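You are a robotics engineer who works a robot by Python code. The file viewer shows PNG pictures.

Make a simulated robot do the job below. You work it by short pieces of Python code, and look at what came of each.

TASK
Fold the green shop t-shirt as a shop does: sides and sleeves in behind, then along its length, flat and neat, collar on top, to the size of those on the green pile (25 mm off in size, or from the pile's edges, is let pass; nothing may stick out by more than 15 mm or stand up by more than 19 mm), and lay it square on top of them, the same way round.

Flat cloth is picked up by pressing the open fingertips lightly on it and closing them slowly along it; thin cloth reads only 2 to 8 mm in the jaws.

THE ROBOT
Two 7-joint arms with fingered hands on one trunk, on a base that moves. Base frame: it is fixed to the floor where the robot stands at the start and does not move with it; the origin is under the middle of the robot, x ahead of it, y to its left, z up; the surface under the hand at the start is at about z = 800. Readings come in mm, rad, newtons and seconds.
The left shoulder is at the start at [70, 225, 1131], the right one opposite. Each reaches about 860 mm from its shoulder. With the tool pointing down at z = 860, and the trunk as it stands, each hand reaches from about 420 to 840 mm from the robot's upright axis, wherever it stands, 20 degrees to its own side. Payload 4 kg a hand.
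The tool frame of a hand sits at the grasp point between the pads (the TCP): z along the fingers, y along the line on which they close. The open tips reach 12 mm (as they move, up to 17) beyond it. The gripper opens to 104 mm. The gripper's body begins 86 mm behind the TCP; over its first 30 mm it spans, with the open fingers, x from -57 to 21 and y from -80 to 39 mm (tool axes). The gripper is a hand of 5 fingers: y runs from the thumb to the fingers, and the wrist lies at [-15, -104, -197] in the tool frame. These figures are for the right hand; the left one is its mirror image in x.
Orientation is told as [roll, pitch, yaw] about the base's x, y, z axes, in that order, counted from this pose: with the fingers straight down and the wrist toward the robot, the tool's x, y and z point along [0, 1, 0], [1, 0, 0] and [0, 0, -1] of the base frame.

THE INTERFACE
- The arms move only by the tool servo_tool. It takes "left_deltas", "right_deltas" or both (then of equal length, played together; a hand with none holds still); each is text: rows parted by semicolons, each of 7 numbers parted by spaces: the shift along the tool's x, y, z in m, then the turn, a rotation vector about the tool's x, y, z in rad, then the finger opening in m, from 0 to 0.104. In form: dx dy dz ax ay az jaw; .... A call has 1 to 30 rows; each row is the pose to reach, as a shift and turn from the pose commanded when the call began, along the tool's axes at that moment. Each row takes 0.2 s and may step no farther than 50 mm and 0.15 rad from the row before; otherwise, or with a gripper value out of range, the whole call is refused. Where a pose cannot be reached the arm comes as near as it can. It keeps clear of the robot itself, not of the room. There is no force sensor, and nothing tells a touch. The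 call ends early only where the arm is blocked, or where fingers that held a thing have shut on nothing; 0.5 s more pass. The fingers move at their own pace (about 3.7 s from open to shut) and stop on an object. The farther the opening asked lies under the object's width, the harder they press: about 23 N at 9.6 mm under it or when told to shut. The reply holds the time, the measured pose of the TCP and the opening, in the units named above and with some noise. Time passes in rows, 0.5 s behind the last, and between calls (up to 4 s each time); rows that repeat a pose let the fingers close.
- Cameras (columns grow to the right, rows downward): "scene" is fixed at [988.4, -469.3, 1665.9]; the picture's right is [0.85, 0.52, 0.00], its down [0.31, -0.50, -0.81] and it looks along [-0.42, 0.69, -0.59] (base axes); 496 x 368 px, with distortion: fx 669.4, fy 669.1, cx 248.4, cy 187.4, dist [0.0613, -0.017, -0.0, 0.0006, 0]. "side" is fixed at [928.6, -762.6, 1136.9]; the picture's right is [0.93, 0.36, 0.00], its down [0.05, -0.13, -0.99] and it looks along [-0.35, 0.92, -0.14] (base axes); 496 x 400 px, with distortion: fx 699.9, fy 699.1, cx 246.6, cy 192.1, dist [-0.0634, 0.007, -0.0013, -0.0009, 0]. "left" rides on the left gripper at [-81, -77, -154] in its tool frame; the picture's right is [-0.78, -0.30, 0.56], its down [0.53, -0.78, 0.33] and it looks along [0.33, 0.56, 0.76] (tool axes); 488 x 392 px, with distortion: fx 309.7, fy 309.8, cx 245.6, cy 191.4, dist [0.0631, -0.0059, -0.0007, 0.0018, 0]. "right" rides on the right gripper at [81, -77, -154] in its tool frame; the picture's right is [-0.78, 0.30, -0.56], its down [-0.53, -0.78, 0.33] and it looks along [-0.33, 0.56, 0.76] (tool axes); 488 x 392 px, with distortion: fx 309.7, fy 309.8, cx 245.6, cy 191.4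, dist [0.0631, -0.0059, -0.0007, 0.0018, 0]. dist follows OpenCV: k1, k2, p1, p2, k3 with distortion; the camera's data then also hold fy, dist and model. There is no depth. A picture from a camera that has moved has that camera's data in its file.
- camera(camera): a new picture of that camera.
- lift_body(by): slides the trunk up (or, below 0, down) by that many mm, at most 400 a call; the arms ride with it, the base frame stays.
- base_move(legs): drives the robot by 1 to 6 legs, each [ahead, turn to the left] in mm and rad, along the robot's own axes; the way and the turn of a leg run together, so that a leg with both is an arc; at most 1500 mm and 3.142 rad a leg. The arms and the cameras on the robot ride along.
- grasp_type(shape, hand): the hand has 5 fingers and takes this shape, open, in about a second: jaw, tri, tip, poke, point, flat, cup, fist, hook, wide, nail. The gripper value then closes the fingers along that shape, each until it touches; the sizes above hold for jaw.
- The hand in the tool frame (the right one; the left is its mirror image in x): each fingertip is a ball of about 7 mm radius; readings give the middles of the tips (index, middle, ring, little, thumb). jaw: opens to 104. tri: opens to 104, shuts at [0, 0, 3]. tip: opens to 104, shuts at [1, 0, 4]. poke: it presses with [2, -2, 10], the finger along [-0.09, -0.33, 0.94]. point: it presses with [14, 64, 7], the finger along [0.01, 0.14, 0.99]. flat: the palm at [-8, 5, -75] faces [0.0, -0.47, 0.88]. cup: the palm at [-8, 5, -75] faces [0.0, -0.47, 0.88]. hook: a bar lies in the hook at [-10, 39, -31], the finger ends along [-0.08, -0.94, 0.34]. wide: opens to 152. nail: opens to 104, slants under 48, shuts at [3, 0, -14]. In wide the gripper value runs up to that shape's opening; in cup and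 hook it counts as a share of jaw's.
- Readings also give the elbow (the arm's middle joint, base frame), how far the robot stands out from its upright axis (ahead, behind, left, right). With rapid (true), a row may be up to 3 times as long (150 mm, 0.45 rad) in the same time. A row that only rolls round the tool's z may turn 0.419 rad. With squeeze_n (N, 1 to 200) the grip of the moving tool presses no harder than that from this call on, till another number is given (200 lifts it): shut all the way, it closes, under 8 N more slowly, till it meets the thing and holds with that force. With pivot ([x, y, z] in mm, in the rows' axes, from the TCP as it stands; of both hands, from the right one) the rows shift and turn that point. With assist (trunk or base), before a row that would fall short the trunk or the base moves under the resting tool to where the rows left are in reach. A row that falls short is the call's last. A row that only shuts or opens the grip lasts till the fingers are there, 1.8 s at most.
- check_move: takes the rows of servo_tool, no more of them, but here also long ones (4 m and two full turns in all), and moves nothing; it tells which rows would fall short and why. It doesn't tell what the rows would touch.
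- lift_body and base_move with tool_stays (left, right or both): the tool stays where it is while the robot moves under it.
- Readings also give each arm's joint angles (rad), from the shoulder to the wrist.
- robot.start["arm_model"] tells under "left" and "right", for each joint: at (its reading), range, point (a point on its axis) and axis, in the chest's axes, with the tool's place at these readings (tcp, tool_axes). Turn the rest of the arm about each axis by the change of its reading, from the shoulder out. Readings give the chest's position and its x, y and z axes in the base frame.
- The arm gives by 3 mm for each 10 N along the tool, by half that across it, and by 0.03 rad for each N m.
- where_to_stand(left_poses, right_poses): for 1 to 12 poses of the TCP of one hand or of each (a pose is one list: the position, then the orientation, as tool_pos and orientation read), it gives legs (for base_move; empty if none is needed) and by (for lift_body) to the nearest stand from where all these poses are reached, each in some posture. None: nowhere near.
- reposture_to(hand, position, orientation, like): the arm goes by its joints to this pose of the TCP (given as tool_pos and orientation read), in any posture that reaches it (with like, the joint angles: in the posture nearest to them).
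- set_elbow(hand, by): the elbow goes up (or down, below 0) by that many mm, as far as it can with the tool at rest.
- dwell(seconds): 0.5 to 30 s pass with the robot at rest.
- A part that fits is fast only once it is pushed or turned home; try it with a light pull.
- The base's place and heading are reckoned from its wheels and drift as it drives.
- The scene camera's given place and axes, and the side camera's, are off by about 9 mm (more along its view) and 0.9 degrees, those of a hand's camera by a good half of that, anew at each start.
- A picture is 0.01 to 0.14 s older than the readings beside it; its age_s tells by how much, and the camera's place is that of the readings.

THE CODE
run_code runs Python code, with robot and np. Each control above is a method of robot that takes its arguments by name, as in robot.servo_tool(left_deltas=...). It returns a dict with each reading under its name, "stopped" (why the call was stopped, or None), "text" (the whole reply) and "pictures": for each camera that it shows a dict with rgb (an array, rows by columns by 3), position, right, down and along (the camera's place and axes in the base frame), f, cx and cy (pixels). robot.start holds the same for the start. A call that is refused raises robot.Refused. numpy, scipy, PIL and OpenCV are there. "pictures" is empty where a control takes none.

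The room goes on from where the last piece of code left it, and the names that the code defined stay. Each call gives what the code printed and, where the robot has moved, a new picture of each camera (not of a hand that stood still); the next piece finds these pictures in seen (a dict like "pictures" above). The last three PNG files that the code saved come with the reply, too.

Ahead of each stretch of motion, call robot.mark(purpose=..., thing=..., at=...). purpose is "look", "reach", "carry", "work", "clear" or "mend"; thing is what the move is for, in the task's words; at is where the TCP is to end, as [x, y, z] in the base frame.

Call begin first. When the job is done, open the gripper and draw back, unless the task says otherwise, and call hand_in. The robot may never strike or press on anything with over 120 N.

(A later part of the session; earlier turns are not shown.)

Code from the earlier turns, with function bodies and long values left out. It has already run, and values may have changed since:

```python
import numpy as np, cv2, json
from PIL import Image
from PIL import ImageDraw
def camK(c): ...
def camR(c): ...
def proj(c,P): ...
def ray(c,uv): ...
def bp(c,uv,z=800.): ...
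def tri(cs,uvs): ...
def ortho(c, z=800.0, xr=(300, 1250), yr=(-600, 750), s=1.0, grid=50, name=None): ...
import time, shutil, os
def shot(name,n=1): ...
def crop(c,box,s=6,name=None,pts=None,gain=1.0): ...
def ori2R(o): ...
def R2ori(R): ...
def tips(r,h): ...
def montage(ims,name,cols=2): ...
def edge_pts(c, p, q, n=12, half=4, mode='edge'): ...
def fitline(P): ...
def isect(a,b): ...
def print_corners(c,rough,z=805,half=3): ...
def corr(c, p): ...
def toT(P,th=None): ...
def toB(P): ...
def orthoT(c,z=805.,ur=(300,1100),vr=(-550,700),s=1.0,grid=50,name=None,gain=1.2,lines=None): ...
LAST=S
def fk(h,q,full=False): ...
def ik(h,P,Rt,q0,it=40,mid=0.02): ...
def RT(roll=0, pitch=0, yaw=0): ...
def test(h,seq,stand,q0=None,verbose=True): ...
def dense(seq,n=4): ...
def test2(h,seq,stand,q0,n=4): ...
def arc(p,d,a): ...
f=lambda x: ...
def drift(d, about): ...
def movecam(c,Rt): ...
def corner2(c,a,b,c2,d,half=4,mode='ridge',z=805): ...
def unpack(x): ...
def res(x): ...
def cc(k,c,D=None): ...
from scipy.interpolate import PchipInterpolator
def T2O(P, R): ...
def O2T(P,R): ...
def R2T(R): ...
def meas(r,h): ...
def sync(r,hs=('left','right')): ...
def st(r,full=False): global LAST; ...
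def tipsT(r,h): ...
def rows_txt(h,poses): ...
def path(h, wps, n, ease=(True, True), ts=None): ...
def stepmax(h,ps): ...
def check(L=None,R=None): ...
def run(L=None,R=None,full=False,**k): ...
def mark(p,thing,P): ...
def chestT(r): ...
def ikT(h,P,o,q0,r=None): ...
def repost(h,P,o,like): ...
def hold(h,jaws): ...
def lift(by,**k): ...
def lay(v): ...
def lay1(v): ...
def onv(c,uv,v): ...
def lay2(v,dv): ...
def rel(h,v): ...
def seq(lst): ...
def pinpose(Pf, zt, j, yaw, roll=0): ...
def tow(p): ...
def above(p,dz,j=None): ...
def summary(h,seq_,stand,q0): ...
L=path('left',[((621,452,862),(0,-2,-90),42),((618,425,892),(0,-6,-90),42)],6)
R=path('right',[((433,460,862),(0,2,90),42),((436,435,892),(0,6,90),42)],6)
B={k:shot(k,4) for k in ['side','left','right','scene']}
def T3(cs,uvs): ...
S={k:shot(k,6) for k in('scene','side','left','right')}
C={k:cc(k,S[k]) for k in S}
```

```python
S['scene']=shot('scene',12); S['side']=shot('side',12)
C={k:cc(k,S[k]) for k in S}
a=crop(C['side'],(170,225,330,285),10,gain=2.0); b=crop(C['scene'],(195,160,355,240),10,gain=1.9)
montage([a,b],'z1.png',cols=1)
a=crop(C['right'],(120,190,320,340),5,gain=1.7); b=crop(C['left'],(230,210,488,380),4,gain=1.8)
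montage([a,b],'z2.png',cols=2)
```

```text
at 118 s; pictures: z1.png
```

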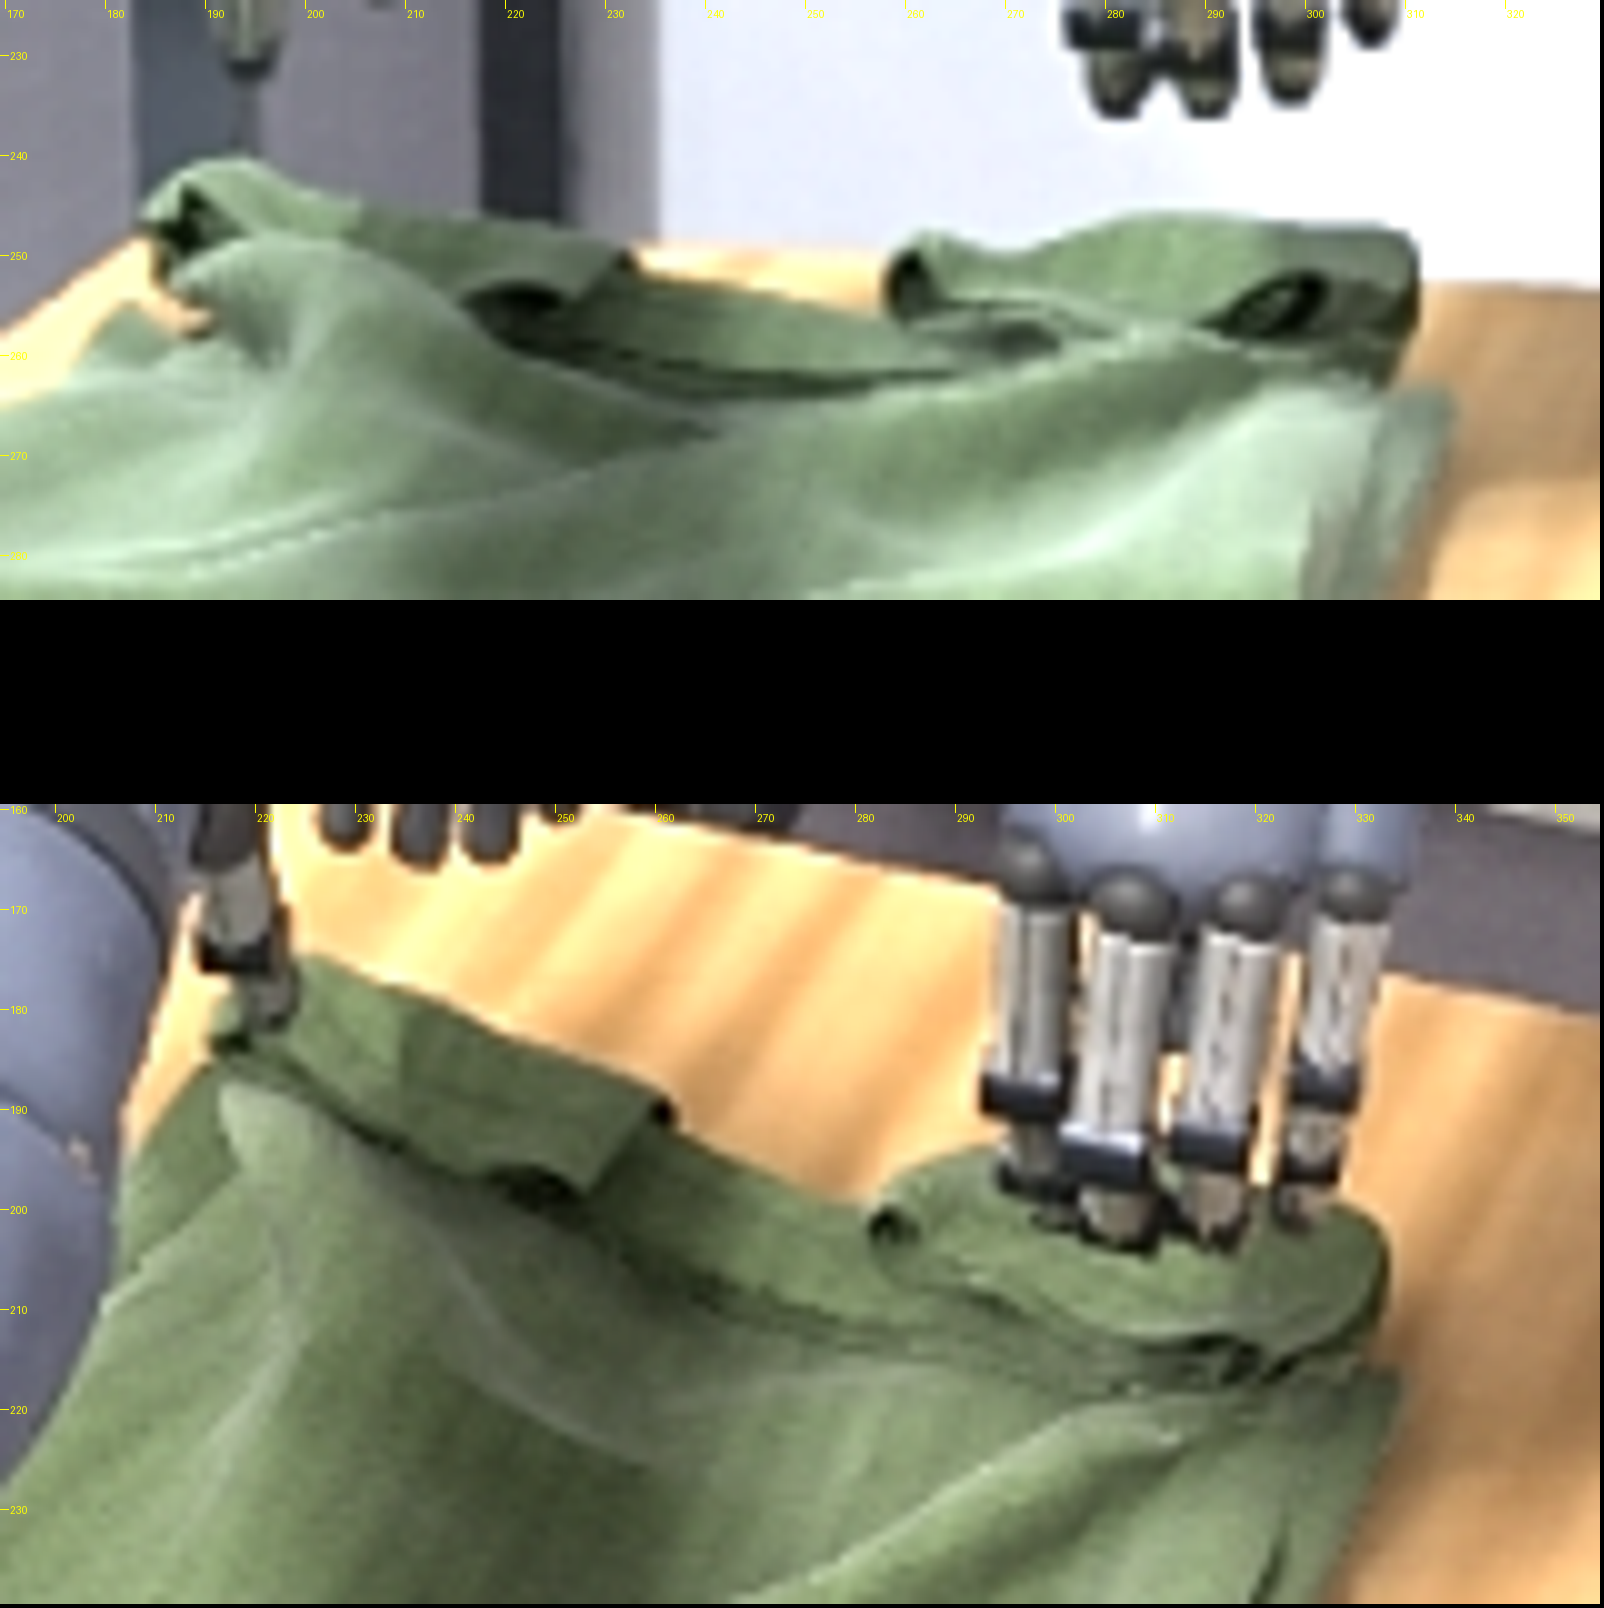

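View /tmp/z2.png

```text
The path /tmp/z2.png does not exist. Please provide a valid path.
```

```python
import os; print(os.getcwd())
a=crop(C['right'],(120,190,320,340),5,gain=1.7); b=crop(C['left'],(230,210,488,380),4,gain=1.8)
montage([a,b],'z3.png',cols=2)
print(LAST.keys())
for h in('left','right'): print(tipsT(LAST,h).round(1))
```

```text
/workdir/runs/start0
dict_keys(['stopped', 'text', 't', 'left_tool_pos', 'left_orientation', 'left_finger_gap', 'left_shape', 'left_fingertips', 'left_joint angles', 'left_elbow', 'right_tool_pos', 'right_orientation', 'right_finger_gap', 'right_shape', 'right_fingertips', 'right_joint angles', 'right_elbow', "left joints allow a turn about the tool's z of", "right joints allow a turn about the tool's z of", 'trunk travel left (down, up)', 'robot x, y, heading', 'stands out', 'chest position', 'chest axes', 'pictures'])
[[611.  399.2 885.3]
 [626.9 398.6 885.4]
 [642.9 398.7 889.5]
 [658.2 395.8 900.6]
 [615.9 455.4 891.6]]
[[430.  463.  891.5]
 [446.6 463.3 890.8]
 [461.8 464.2 895.1]
 [477.5 465.1 907.6]
 [436.3 407.4 886.5]]
at 118 s; pictures: none, as the robot has not moved
```

```python
a=crop(C['right'],(120,190,320,340),6,gain=1.7); b=crop(C['left'],(230,210,488,380),5,gain=1.8)
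montage([a,b],'z3.png',cols=1)
```

```text
at 118 s; pictures: z3.png
```

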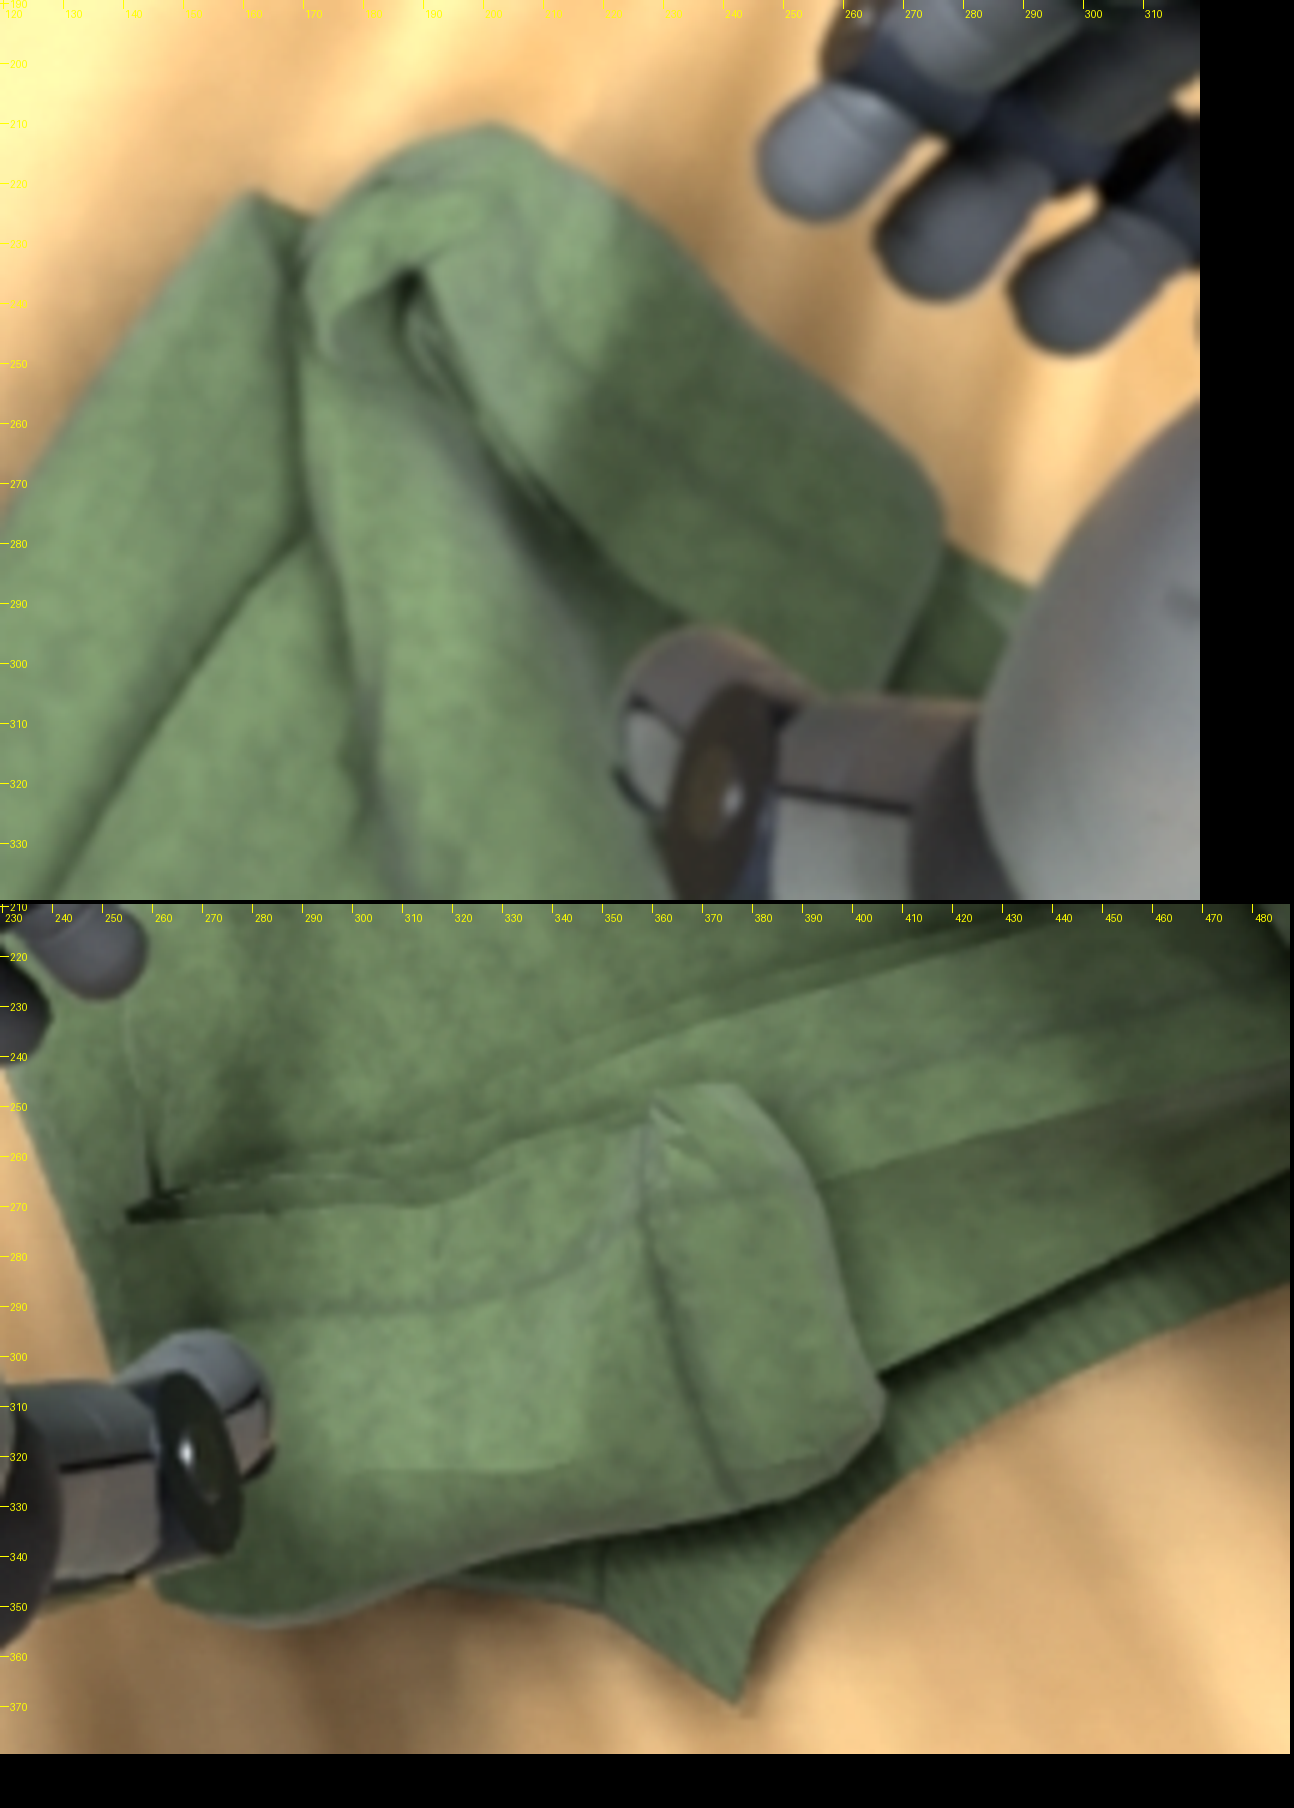

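```python
import os,glob
fs=sorted(glob.glob('*'),key=os.path.getmtime); print(fs[-60:])
for k,v in list(globals().items()):
    if isinstance(v,list) and len(v)>2 and isinstance(v[0],tuple) and len(v[0])==3 and hasattr(v[0][1],'shape') and getattr(v[0][1],'shape',None)==(3,3):
        print(k,len(v)); 
        for p in v: print('    ',np.round(p[0]),R2T(p[1]).round(),round(p[2]))
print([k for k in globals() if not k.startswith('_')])
```

```text
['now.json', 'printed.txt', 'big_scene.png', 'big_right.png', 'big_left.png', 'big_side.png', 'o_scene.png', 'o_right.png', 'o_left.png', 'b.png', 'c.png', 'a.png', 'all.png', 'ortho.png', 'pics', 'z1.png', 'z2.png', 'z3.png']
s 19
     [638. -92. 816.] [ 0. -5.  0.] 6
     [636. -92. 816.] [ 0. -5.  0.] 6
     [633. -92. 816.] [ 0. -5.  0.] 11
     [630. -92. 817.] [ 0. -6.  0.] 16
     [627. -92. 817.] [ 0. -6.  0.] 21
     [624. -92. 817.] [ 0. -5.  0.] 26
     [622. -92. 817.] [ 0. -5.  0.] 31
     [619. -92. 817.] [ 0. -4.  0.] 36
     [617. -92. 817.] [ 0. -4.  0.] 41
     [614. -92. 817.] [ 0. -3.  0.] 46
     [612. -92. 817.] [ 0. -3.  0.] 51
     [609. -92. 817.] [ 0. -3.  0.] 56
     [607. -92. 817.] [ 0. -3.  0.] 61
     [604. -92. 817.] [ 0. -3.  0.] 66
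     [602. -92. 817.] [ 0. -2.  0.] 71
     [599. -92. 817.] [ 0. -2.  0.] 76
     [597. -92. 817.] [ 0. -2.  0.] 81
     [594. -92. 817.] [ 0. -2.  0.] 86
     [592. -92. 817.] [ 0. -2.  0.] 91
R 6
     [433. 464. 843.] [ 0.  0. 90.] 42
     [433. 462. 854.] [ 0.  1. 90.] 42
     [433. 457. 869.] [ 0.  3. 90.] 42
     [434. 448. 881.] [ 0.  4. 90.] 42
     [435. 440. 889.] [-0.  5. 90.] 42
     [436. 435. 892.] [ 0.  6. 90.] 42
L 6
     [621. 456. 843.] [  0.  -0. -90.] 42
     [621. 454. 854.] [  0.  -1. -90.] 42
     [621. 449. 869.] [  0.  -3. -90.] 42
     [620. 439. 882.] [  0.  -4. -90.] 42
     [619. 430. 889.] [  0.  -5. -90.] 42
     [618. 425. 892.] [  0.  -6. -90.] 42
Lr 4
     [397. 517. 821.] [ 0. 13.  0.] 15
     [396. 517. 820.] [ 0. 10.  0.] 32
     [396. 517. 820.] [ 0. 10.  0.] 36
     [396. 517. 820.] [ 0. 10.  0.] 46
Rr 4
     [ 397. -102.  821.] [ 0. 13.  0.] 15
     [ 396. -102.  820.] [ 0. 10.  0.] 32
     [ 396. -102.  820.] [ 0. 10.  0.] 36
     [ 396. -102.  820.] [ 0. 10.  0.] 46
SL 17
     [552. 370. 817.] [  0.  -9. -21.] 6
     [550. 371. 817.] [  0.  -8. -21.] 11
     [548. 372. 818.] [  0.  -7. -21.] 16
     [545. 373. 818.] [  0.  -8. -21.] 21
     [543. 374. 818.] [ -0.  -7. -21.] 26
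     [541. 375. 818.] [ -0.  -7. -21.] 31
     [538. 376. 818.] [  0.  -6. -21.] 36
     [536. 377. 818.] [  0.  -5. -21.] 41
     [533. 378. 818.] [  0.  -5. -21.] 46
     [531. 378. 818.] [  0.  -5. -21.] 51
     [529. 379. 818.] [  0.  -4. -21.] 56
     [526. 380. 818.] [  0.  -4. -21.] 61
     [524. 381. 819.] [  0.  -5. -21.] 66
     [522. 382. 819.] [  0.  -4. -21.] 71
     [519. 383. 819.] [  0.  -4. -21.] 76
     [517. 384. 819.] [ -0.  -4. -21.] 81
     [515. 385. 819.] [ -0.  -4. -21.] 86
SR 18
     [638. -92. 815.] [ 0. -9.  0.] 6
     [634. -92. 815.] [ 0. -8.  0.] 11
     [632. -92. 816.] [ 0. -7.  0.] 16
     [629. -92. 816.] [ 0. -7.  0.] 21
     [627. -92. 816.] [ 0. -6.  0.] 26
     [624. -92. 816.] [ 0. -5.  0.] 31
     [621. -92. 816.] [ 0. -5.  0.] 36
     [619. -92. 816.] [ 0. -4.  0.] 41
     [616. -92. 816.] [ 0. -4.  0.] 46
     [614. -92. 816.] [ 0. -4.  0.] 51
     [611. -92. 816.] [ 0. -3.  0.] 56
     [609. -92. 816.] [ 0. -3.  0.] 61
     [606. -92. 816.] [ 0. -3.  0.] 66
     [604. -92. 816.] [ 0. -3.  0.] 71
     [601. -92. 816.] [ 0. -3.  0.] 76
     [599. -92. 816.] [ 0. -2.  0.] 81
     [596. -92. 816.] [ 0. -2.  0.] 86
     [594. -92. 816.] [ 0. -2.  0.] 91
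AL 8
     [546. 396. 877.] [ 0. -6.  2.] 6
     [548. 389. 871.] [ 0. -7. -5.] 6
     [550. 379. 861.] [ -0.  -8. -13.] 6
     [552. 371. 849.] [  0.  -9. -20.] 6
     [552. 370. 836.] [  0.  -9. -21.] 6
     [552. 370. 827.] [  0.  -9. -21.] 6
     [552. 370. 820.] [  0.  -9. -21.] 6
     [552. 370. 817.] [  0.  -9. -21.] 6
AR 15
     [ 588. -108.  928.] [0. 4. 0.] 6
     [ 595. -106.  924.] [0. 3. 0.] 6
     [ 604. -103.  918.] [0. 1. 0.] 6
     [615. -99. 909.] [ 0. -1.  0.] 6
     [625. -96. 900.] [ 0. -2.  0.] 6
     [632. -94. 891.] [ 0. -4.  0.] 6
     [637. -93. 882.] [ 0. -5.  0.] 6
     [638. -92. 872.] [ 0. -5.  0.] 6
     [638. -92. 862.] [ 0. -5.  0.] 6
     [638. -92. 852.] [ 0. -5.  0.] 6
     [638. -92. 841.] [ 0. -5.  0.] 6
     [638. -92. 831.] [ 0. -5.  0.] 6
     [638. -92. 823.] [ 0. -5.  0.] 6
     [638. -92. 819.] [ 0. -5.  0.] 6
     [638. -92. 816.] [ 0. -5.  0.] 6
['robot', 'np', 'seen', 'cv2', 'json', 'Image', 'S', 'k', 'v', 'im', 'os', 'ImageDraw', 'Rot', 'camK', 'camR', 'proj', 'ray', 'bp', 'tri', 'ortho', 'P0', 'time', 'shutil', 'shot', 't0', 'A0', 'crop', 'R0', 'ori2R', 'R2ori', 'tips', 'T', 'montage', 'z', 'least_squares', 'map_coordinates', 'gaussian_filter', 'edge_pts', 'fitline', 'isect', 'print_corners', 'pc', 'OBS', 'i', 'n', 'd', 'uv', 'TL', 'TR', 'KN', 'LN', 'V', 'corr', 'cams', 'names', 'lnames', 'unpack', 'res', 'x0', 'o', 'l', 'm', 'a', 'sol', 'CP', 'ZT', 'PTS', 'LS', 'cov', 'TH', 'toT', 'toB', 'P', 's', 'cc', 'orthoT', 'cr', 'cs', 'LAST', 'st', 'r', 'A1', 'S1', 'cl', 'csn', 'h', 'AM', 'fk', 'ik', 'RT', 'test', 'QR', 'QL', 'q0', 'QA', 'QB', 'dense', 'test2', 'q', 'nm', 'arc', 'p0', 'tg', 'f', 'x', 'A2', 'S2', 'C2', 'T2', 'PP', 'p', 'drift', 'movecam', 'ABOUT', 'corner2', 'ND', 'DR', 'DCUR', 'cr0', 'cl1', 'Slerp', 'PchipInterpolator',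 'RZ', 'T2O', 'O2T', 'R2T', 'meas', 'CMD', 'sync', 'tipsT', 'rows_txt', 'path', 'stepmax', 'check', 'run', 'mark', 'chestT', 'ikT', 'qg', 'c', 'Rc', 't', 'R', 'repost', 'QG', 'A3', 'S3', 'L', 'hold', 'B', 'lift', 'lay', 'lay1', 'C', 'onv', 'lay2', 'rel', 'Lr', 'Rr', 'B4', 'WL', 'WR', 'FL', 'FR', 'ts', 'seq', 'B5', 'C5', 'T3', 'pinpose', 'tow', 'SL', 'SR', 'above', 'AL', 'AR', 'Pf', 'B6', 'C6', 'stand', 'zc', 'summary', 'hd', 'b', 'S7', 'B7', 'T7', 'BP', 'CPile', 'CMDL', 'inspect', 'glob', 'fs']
at 118 s; pictures: none, as the robot has not moved
```

```python
T3(['scene','side'],[(253,198),(226,255)])   # near flap: free edge, inner corner
T3(['scene','side'],[(261,190),(232.5,251)])   # near flap hinge inner end
T3(['scene','side'],[(283,202),(259.5,253)])   # far flap hinge inner end
T3(['scene','side','left'],[(319.5,215.5),(298,255),(259,271)])   # far lump opening
T3(['scene','side','right'],[(217.5,183),(188.5,245),(188,236)])   # near lump opening
T3(['scene','side','right'],[(225,175),(193,240.5),(203,225)])   # near lump top
for p in [(377,370),(350,351),(406,308),(358,248),(372,329),(300,271),(300,350)]:
    print(p,[toT(bp(C['left'],[p],z))[0].round().tolist() for z in (804,820,835)])
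for p in [(161,221),(201,210),(276,275),(240,243),(215,274),(230,290)]:
    print(p,[toT(bp(C['right'],[p],z))[0].round().tolist() for z in (806,825,840)])
a=crop(C['side'],(130,255,330,315),8,gain=1.8); b=crop(C['scene'],(160,210,350,315),8,gain=1.7)
montage([a,b],'z1.png',cols=1)
```

```text
[492.5 440.6 827.1] [[-0.3, -0.1], [0.4, 0.1]]
[499.1 471.2 829. ] [[-0.3, -0.1], [0.3, 0.1]]
[560.  441.2 834.1] [[-0.0, -0.0], [0.0, 0.0]]
[641.7 419.7 837.8] [[-1.6, -0.2], [1.1, 0.2], [-1.0, 1.2]]
[409.5 451.9 840.9] [[1.2, -1.5], [-0.6, 0.5], [-2.9, 2.8]]
[416.6 466.2 848.8] [[-0.8, 0.7], [0.1, 0.0], [2.6, -1.4]]
(377, 370) [[602.0, 507.0, 804.0], [598.0, 505.0, 820.0], [594.0, 503.0, 835.0]]
(350, 351) [[613.0, 491.0, 804.0], [608.0, 490.0, 820.0], [604.0, 490.0, 835.0]]
(406, 308) [[564.0, 480.0, 804.0], [563.0, 480.0, 820.0], [561.0, 480.0, 835.0]]
(358, 248) [[571.0, 432.0, 804.0], [569.0, 435.0, 820.0], [567.0, 438.0, 835.0]]
(372, 329) [[592.0, 484.0, 804.0], [588.0, 484.0, 820.0], [585.0, 483.0, 835.0]]
(300, 271) [[622.0, 427.0, 804.0], [616.0, 430.0, 820.0], [611.0, 433.0, 835.0]]
(300, 350) [[649.0, 479.0, 804.0], [642.0, 479.0, 820.0], [635.0, 479.0, 835.0]]
(161, 221) [[396.0, 474.0, 806.0], [392.0, 463.0, 825.0], [389.0, 455.0, 840.0]]
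(201, 210) [[423.0, 503.0, 806.0], [417.0, 490.0, 825.0], [412.0, 480.0, 840.0]]
(276, 275) [[518.0, 486.0, 806.0], [504.0, 475.0, 825.0], [493.0, 465.0, 840.0]]
(240, 243) [[470.0, 495.0, 806.0], [460.0, 483.0, 825.0], [452.0, 473.0, 840.0]]
(215, 274) [[456.0, 457.0, 806.0], [447.0, 448.0, 825.0], [440.0, 440.0, 840.0]]
(230, 290) [[474.0, 451.0, 806.0], [464.0, 442.0, 825.0], [455.0, 435.0, 840.0]]
at 118 s; pictures: z1.png
```

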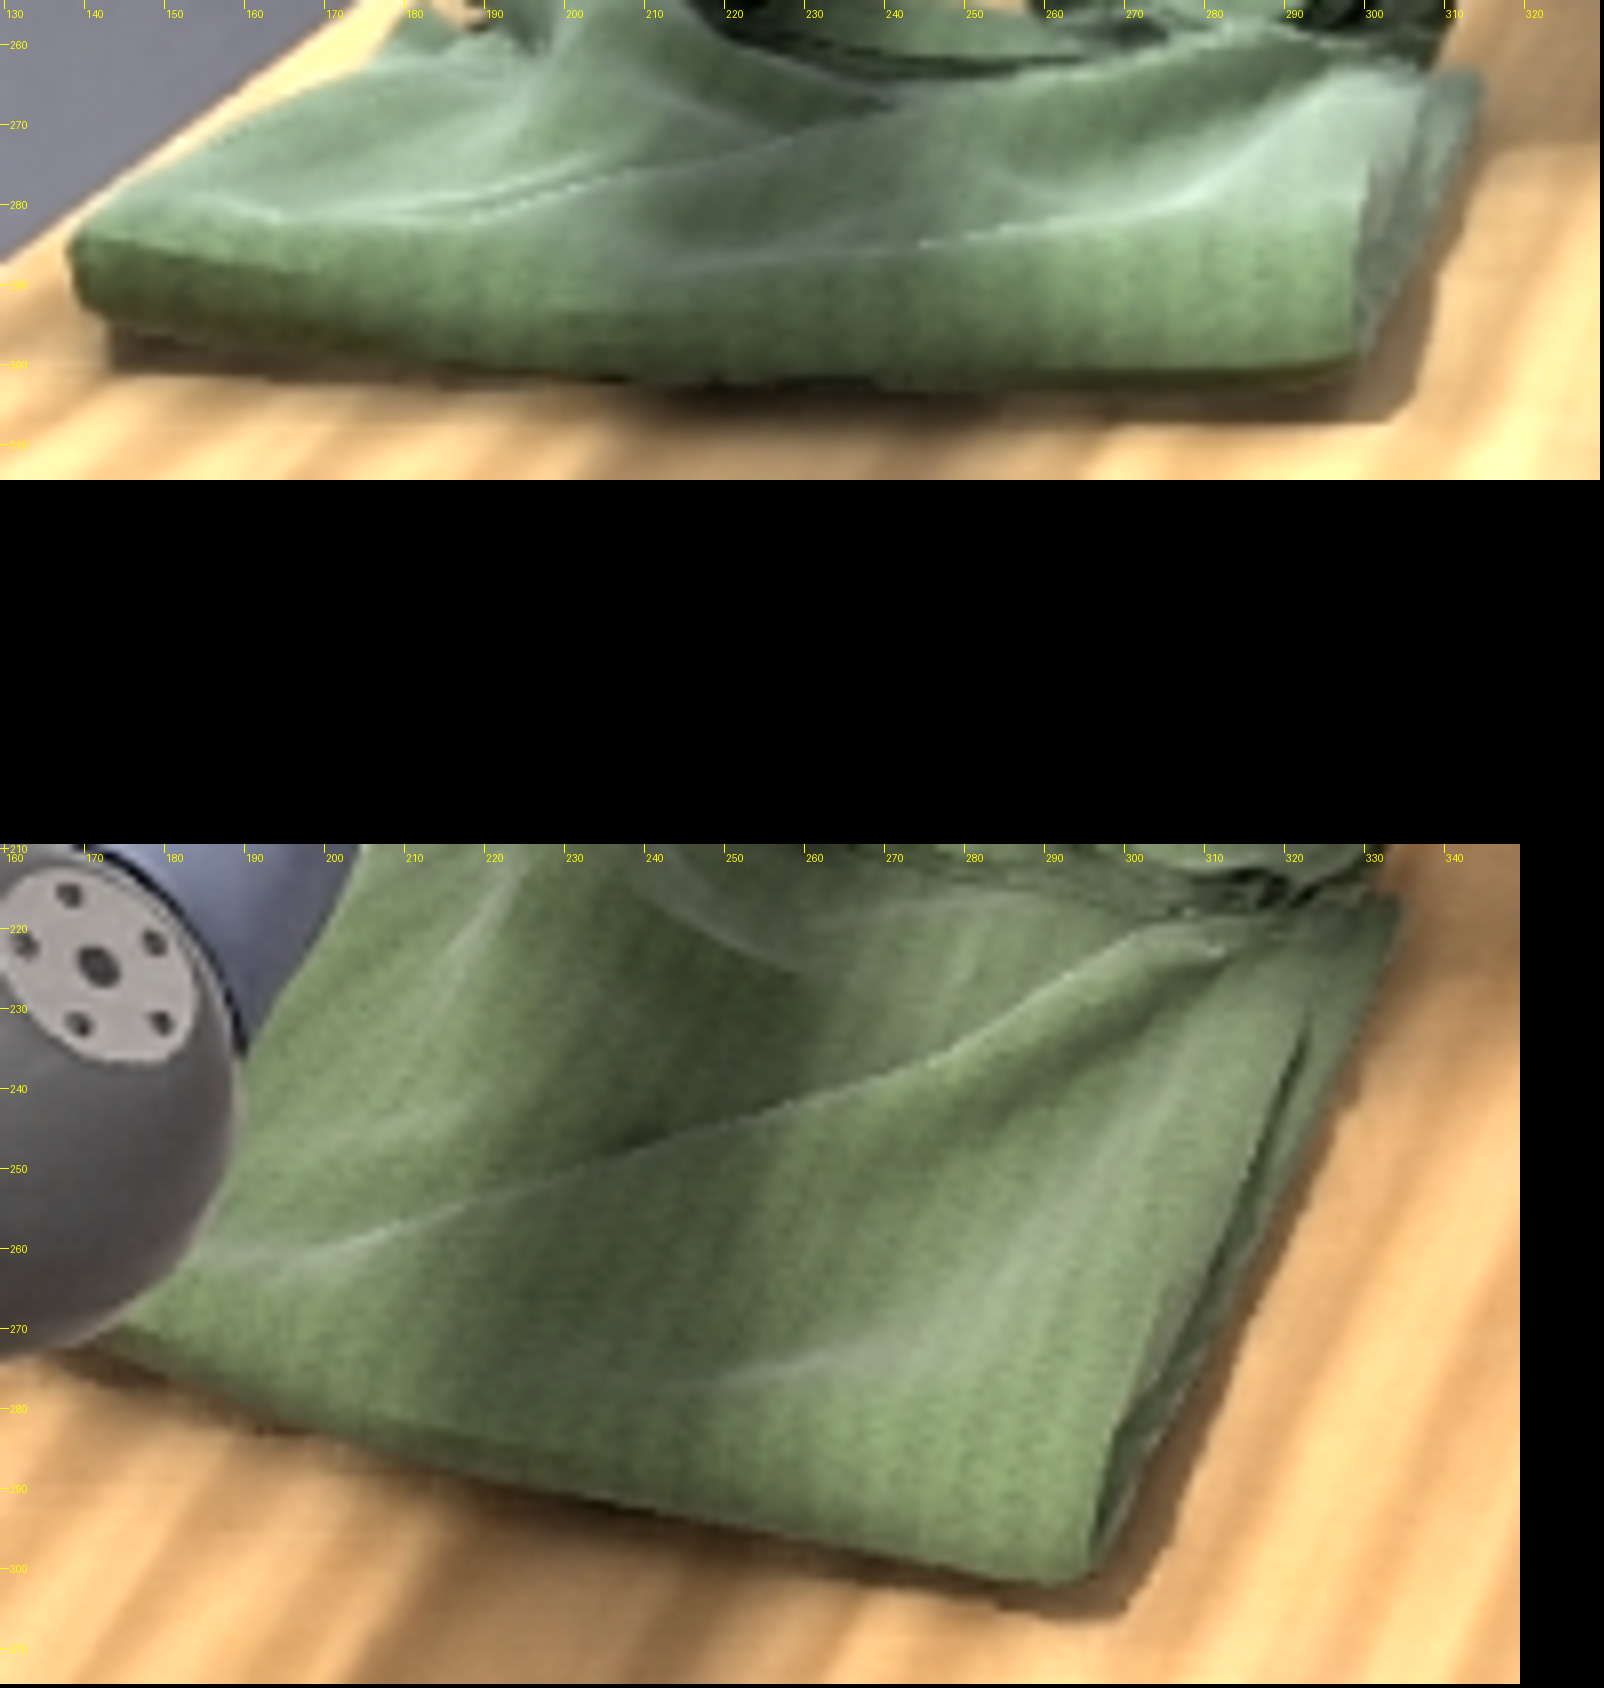

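```python
class Strip:
    def __init__(s,X,Lg=17.,t=6.,mct=.35,mcc=.6,mf=1.2):
        s.X=np.array(X,float); s.V=np.zeros_like(s.X); s.ds=np.linalg.norm(np.diff(s.X,axis=0),axis=1).mean()
        s.B=Lg**3; s.t=t; s.mct=mct; s.mcc=mcc; s.mf=mf; s.m=s.ds/9810.; s.dt=2e-4; s.ks=4000.; s.kc=600.
    def pairs(s):
        X=s.X; M=(X[1:]+X[:-1])/2; D=np.linalg.norm(X[:,None]-M[None],axis=2); n=len(X)
        I,J=np.meshgrid(np.arange(n),np.arange(n-1),indexing='ij')
        ok=(D<s.t+s.ds*.5+3)&((J<I-2)|(J>I+1)); s.pi,s.pj=I[ok],J[ok]
    def run(s,T,balls=None,pin=None,damp=8.):
        n=len(s.X); N=int(T/s.dt); dt=s.dt; m=s.m
        for it in range(N):
            a=it/N; X=s.X; V=s.V
            if it%20==0: s.pairs()
            F=np.zeros_like(X); F[:,1]-=s.ds
            E=X[1:]-X[:-1]; l=np.hypot(E[:,0],E[:,1]); e=E/l[:,None]
            f=(s.ks*(l-s.ds)+.3*((V[1:]-V[:-1])*e).sum(1))[:,None]*e; F[:-1]+=f; F[1:]-=f
            th=np.arctan2(e[:-1,0]*e[1:,1]-e[:-1,1]*e[1:,0],(e[:-1]*e[1:]).sum(1)); nn=np.c_[-e[:,1],e[:,0]]/l[:,None]
            om=((V[1:]-V[:-1])*nn).sum(1); Mo=s.B/s.ds*(th+.003*(om[1:]-om[:-1]))
            q=np.r_[0,Mo]-np.r_[Mo,0]; f=q[:,None]*nn; F[1:]-=f; F[:-1]+=f
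            i,j=s.pi,s.pj; u=((X[i]-X[j])*e[j]).sum(1)/l[j]; ins=(u>-.05)&(u<1.05); u=np.clip(u,0,1)
            d=X[i]-X[j]-u[:,None]*E[j]; dl=np.hypot(d[:,0],d[:,1])+1e-9; k=(dl<s.t)&ins; i,j,u,d,dl=i[k],j[k],u[k],d[k],dl[k]
            cn=d/dl[:,None]; Nc=s.kc*(s.t-dl); f=Nc[:,None]*cn
            np.add.at(F,i,f); np.add.at(F,j,-f*(1-u[:,None])); np.add.at(F,j+1,-f*u[:,None])
            Nt=s.kc*2*np.clip(s.t/2-X[:,1],0,None); F[:,1]+=Nt-(Nt>0)*V[:,1]*.5
            BB=[]
            if balls is not None:
                for (p0,p1),(q0,q1) in zip(balls(a),balls(a+1/N)):
                    p0=np.array(p0);p1=np.array(p1); ax=p1-p0; w=np.clip((X-p0)@ax/(ax@ax),0,1); d=X-p0-w[:,None]*ax; dl=np.hypot(d[:,0],d[:,1]); k=np.nonzero(dl<7+s.t/2)[0]
                    bn=d[k]/dl[k,None]; Nb=s.kc*(7+s.t/2-dl[k]); F[k]+=Nb[:,None]*bn; BB.append((k,bn,Nb,(np.array(q0)-p0)/dt))
            V+=dt*(F/m-damp*V)
            tt=np.c_[-cn[:,1],cn[:,0]]; vr=((V[i]-V[j]*(1-u[:,None])-V[j+1]*u[:,None])*tt).sum(1); lim=s.mcc*Nc*dt/m; dv=-np.clip(vr*.3,-lim,lim)[:,None]*tt
            np.add.at(V,i,dv); np.add.at(V,j,-dv*(1-u[:,None])); np.add.at(V,j+1,-dv*u[:,None])
            lim=s.mct*Nt*dt/m; V[:,0]-=np.clip(V[:,0],-lim,lim)
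            for k,bn,Nb,vb in BB:
                tt=np.c_[-bn[:,1],bn[:,0]]; vr=((V[k]-vb)*tt).sum(1); lim=s.mf*Nb*dt/m; V[k]-=np.clip(vr,-lim,lim)[:,None]*tt
            if pin is not None:
                for k,p in pin(a): V[k]=(np.array(p)-X[k])/dt
            X+=dt*V
        return s
def folded(sa=330,L=700,ds=7.,r=11,v0=501):
    ss=np.arange(0,L+1,ds); a=sa-np.pi*r/2; X=[]
    for q in ss:
        if q<a: X.append((v0-q,3))
        elif q<a+np.pi*r: th=(q-a)/r; X.append((v0-a-r*np.sin(th),3+r-r*np.cos(th)))
        else: X.append((v0-a+q-a-np.pi*r,3+2*r))
    return np.array(X)
def draw2(items,name,xr=(100,560),zr=(-5,120),s=2.,cols=2):
    ims=[]
    for X,bs,txt in items:
        I=Image.new('RGB',(int((xr[1]-xr[0])*s),int((zr[1]-zr[0])*s)),'white'); d=ImageDraw.Draw(I); f=lambda p:((p[0]-xr[0])*s,(zr[1]-p[1])*s)
        d.line([f((xr[0],0)),f((xr[1],0))],fill='brown')
        for x in range(int(xr[0]),int(xr[1]),50): d.text(f((x,0)),str(x),fill='gray')
        for XX in (X if isinstance(X,list) else [X]):
            d.line([f(p) for p in XX],fill='green',width=2)
            for k,c in((47,'red'),(51,'blue')):
                if k<len(XX): a=f(XX[k]); d.ellipse([a[0]-3,a[1]-3,a[0]+3,a[1]+3],fill=c)
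        for p0,p1 in bs: a=f(p0); d.ellipse([a[0]-7*s,a[1]-7*s,a[0]+7*s,a[1]+7*s],outline='black'); d.line([f(p0),f(p1)],fill='black')
        d.text((4,4),txt,fill='black'); ims.append(I)
    montage(ims,name,cols)
t0=time.time(); s0=Strip(folded()).run(.8); print(time.time()-t0, s0.X[:,1].max(), s0.X[:,0].min(), s0.X[0], s0.X[-1]); XF=s0.X.copy()
import copy
items=[]
for mct,mcc in((.3,.6),(.5,.4)):
  for zf,static in((21,'thumb'),(18,'thumb'),(21,'none')):
    s1=Strip(XF,mct=mct,mcc=mcc); s1.ds=7.
    def bl(a,ph):
        if ph==0: z=40*(1-a); xt,xf=170,250
        else:
            z=0; g=80-a*(80-25); xt=170 if static=='thumb' else 210-g/2; xf=xt+g
        return [((xt,8+z),(xt-15,68+z)),((xf,zf+z),(xf+15,zf+60+z))]
    s1.run(.3,balls=lambda a:bl(a,0)).run(1.0,balls=lambda a:bl(a,1))
    items.append((s1.X.copy(),bl(1,1),f'mct {mct} mcc {mcc} zf {zf} static {static} neck {s1.X[0,0]:.0f} hem {s1.X[-1,0]:.0f}'))
draw2(items,'m.png'); print(time.time()-t0)
```

```text
1.7292633056640625 19.06464334139348 175.86149901175332 [500.813   2.96 ] [540.254   2.99 ]
30.452585458755493
at 118 s; pictures: m.png
```

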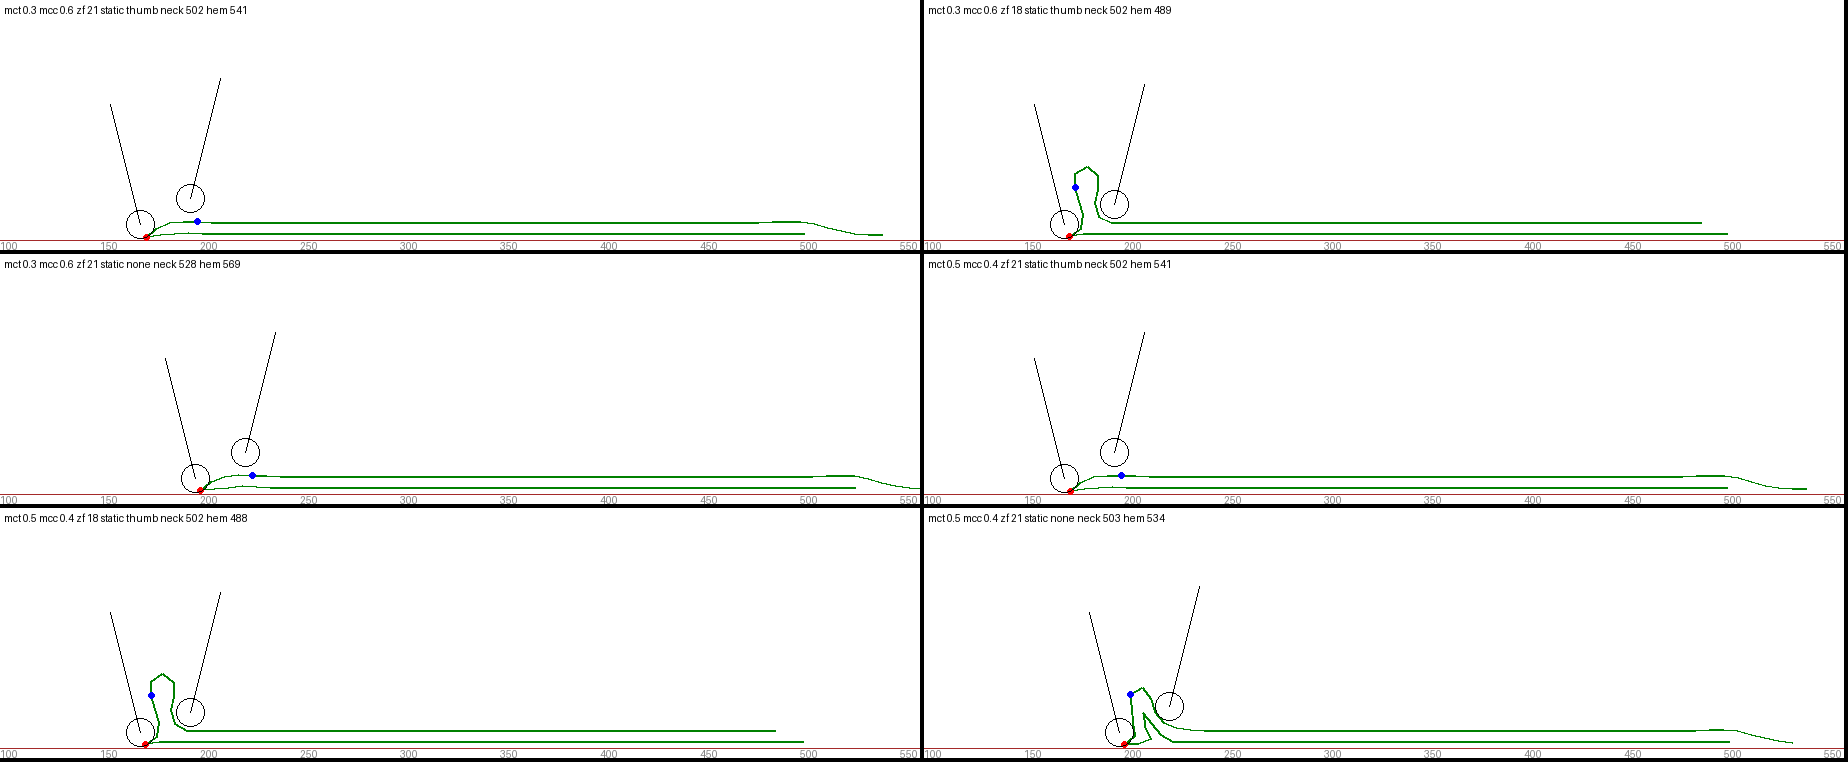

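```python
t0=time.time()
s0=Strip(folded(r=14,sa=331),Lg=24).run(.8); print(s0.X[:,1].max(), s0.X[:,0].min(), s0.X[0], s0.X[-1]); XF=s0.X.copy()
def pinch(X,mct,mcc,xt0,zt,xf0,zf,frac,mf=1.2,gend=24,lean=(15,15),Lg=24,zt1=None,zf1=None):
    s1=Strip(X,Lg=Lg,mct=mct,mcc=mcc,mf=mf); s1.ds=7.
    def bl(a,ph):
        z=0; xt,xf=xt0,xf0; za,zb=zt,zf
        if ph==0: z=40*(1-a)
        else:
            b=a if ph==1 else 1; d=(xf0-xt0-gend)*b; xt=xt0+d*frac; xf=xf0-d*(1-frac)
            if zt1 is not None: za=zt+(zt1-zt)*b
            if zf1 is not None: zb=zf+(zf1-zf)*b
        return [((xt,za+z),(xt-lean[0],za+60+z)),((xf,zb+z),(xf+lean[1],zb+60+z))]
    s1.run(.25,balls=lambda a:bl(a,0)).run(.7,balls=lambda a:bl(a,1))
    return s1,bl(1,1)
items=[]
for mct,mcc in((.25,.7),(.5,.4)):
  for zf,frac in((18.5,0),(17,0),(17,1)):
    s1,b=pinch(XF,mct,mcc,166,8,240,zf,frac)
    items.append((s1.X.copy(),b,f'mct {mct} mcc {mcc} zf {zf} thumb share {frac} neck {s1.X[0,0]:.0f} hem {s1.X[-1,0]:.0f}'))
draw2(items,'m.png'); print(time.time()-t0)
```

```text
25.348353341102083 177.015967929167 [500.805   2.956] [537.796   2.986]
40.00569272041321
at 118 s; pictures: m.png
```

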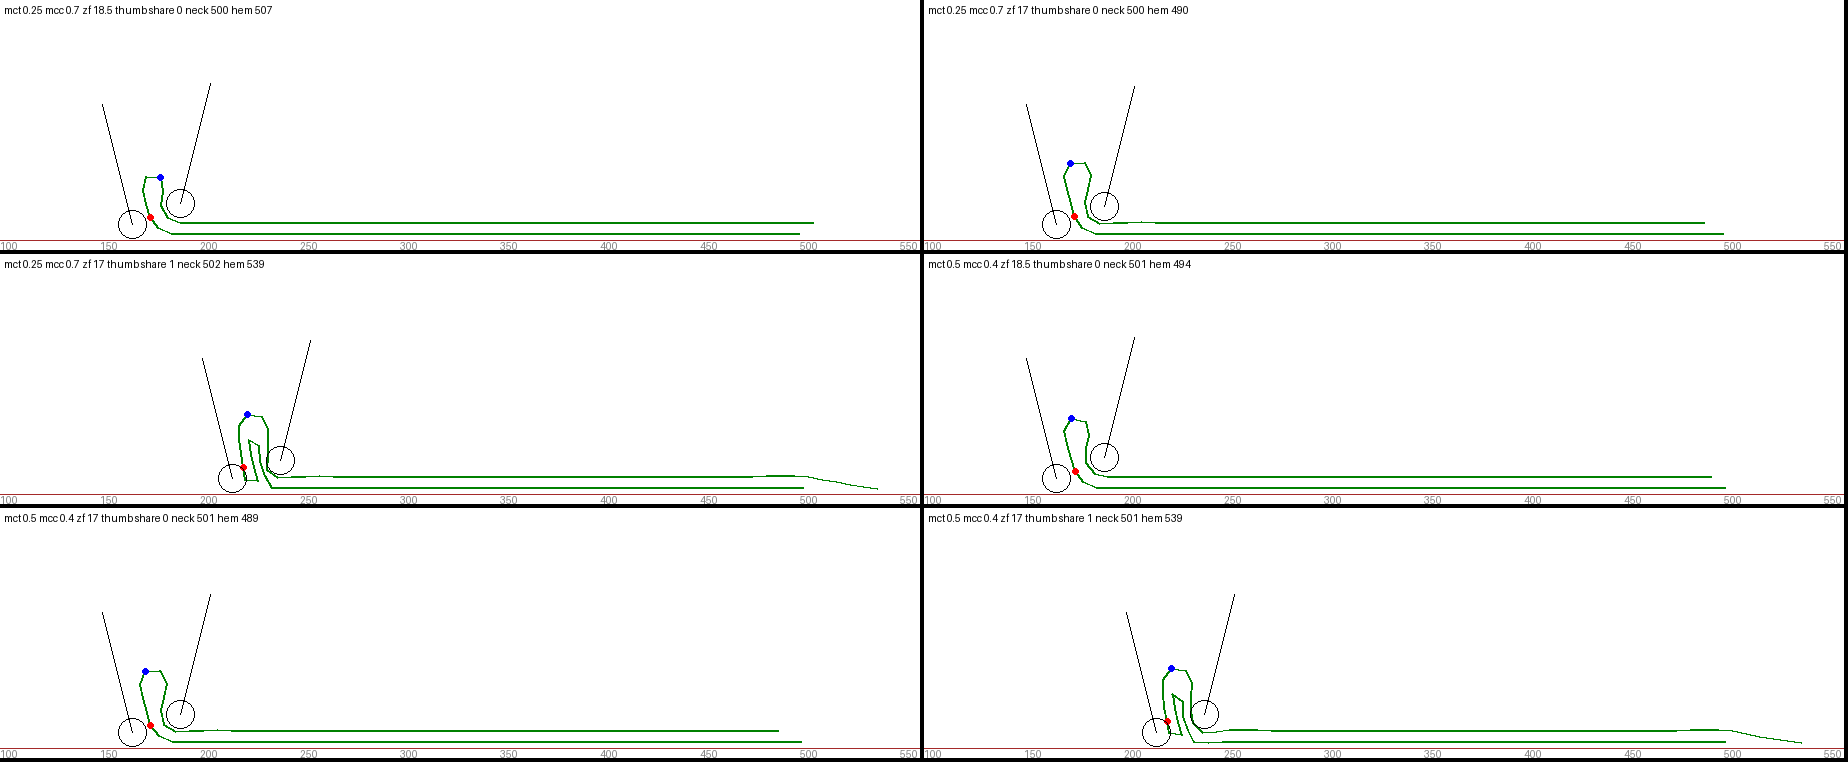

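```python
print(LAST['trunk travel left (down, up)'],LAST['stands out'],LAST['robot x, y, heading'])
def follow(s1,k,pts,T,snap=4):
    pts=np.array(pts,float); d=np.r_[0,np.cumsum(np.linalg.norm(np.diff(pts,axis=0),axis=1))]; f=PchipInterpolator(d/d[-1],pts,axis=0); tab=f(np.linspace(0,1,2001)); out=[]
    for q in range(snap):
        def pin(a):
            b=(q+a)/snap; b=b*b*(3-2*b)*.5+b*.5; x=b*2000; i=min(int(x),1999); return [(k,tab[i]+(x-i)*(tab[i+1]-tab[i]))]
        s1.run(T/snap,pin=pin); out.append(s1.X.copy())
    return out
t0=time.time(); items=[]
for top,mid in(((170,285),(300,185)),((150,285),(290,185)),((190,250),(300,170))):
    s1=Strip(XF[:93],Lg=24,mct=.3,mcc=.7); s1.ds=7.; p=s1.X[92].copy()
    o=follow(s1,92,[p,(455,70),(330,185),top],1.8,2)
    o+=follow(s1,92,[top,mid,(405,70),(437,22)],1.8,3)
    print(top,'start',p.round(),'neck',[round(x[0,0]) for x in o],'fold',[round(x[:,0].min()) for x in o],'len',round(o[-1][0,0]-o[-1][:,0].min()))
    items.append((o,[],str(top)))
draw2(items,'m.png',zr=(-5,320),s=1.4,cols=3); print(time.time()-t0)
```

```text
[-748.0, 192.0] [620.0, 270.0, 440.0, 350.0] [90.9, 228.2, 0.421]
(170, 285) start [482.   9.] neck [501, 501, 501, 501, 501] fold [177, 149, 124, 148, 155] len 346
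(150, 285) start [482.   9.] neck [501, 501, 501, 501, 501] fold [177, 140, 117, 146, 155] len 346
(190, 250) start [482.   9.] neck [501, 501, 501, 501, 501] fold [177, 172, 141, 145, 155] len 346
36.920250415802
at 118 s; pictures: m.png
```

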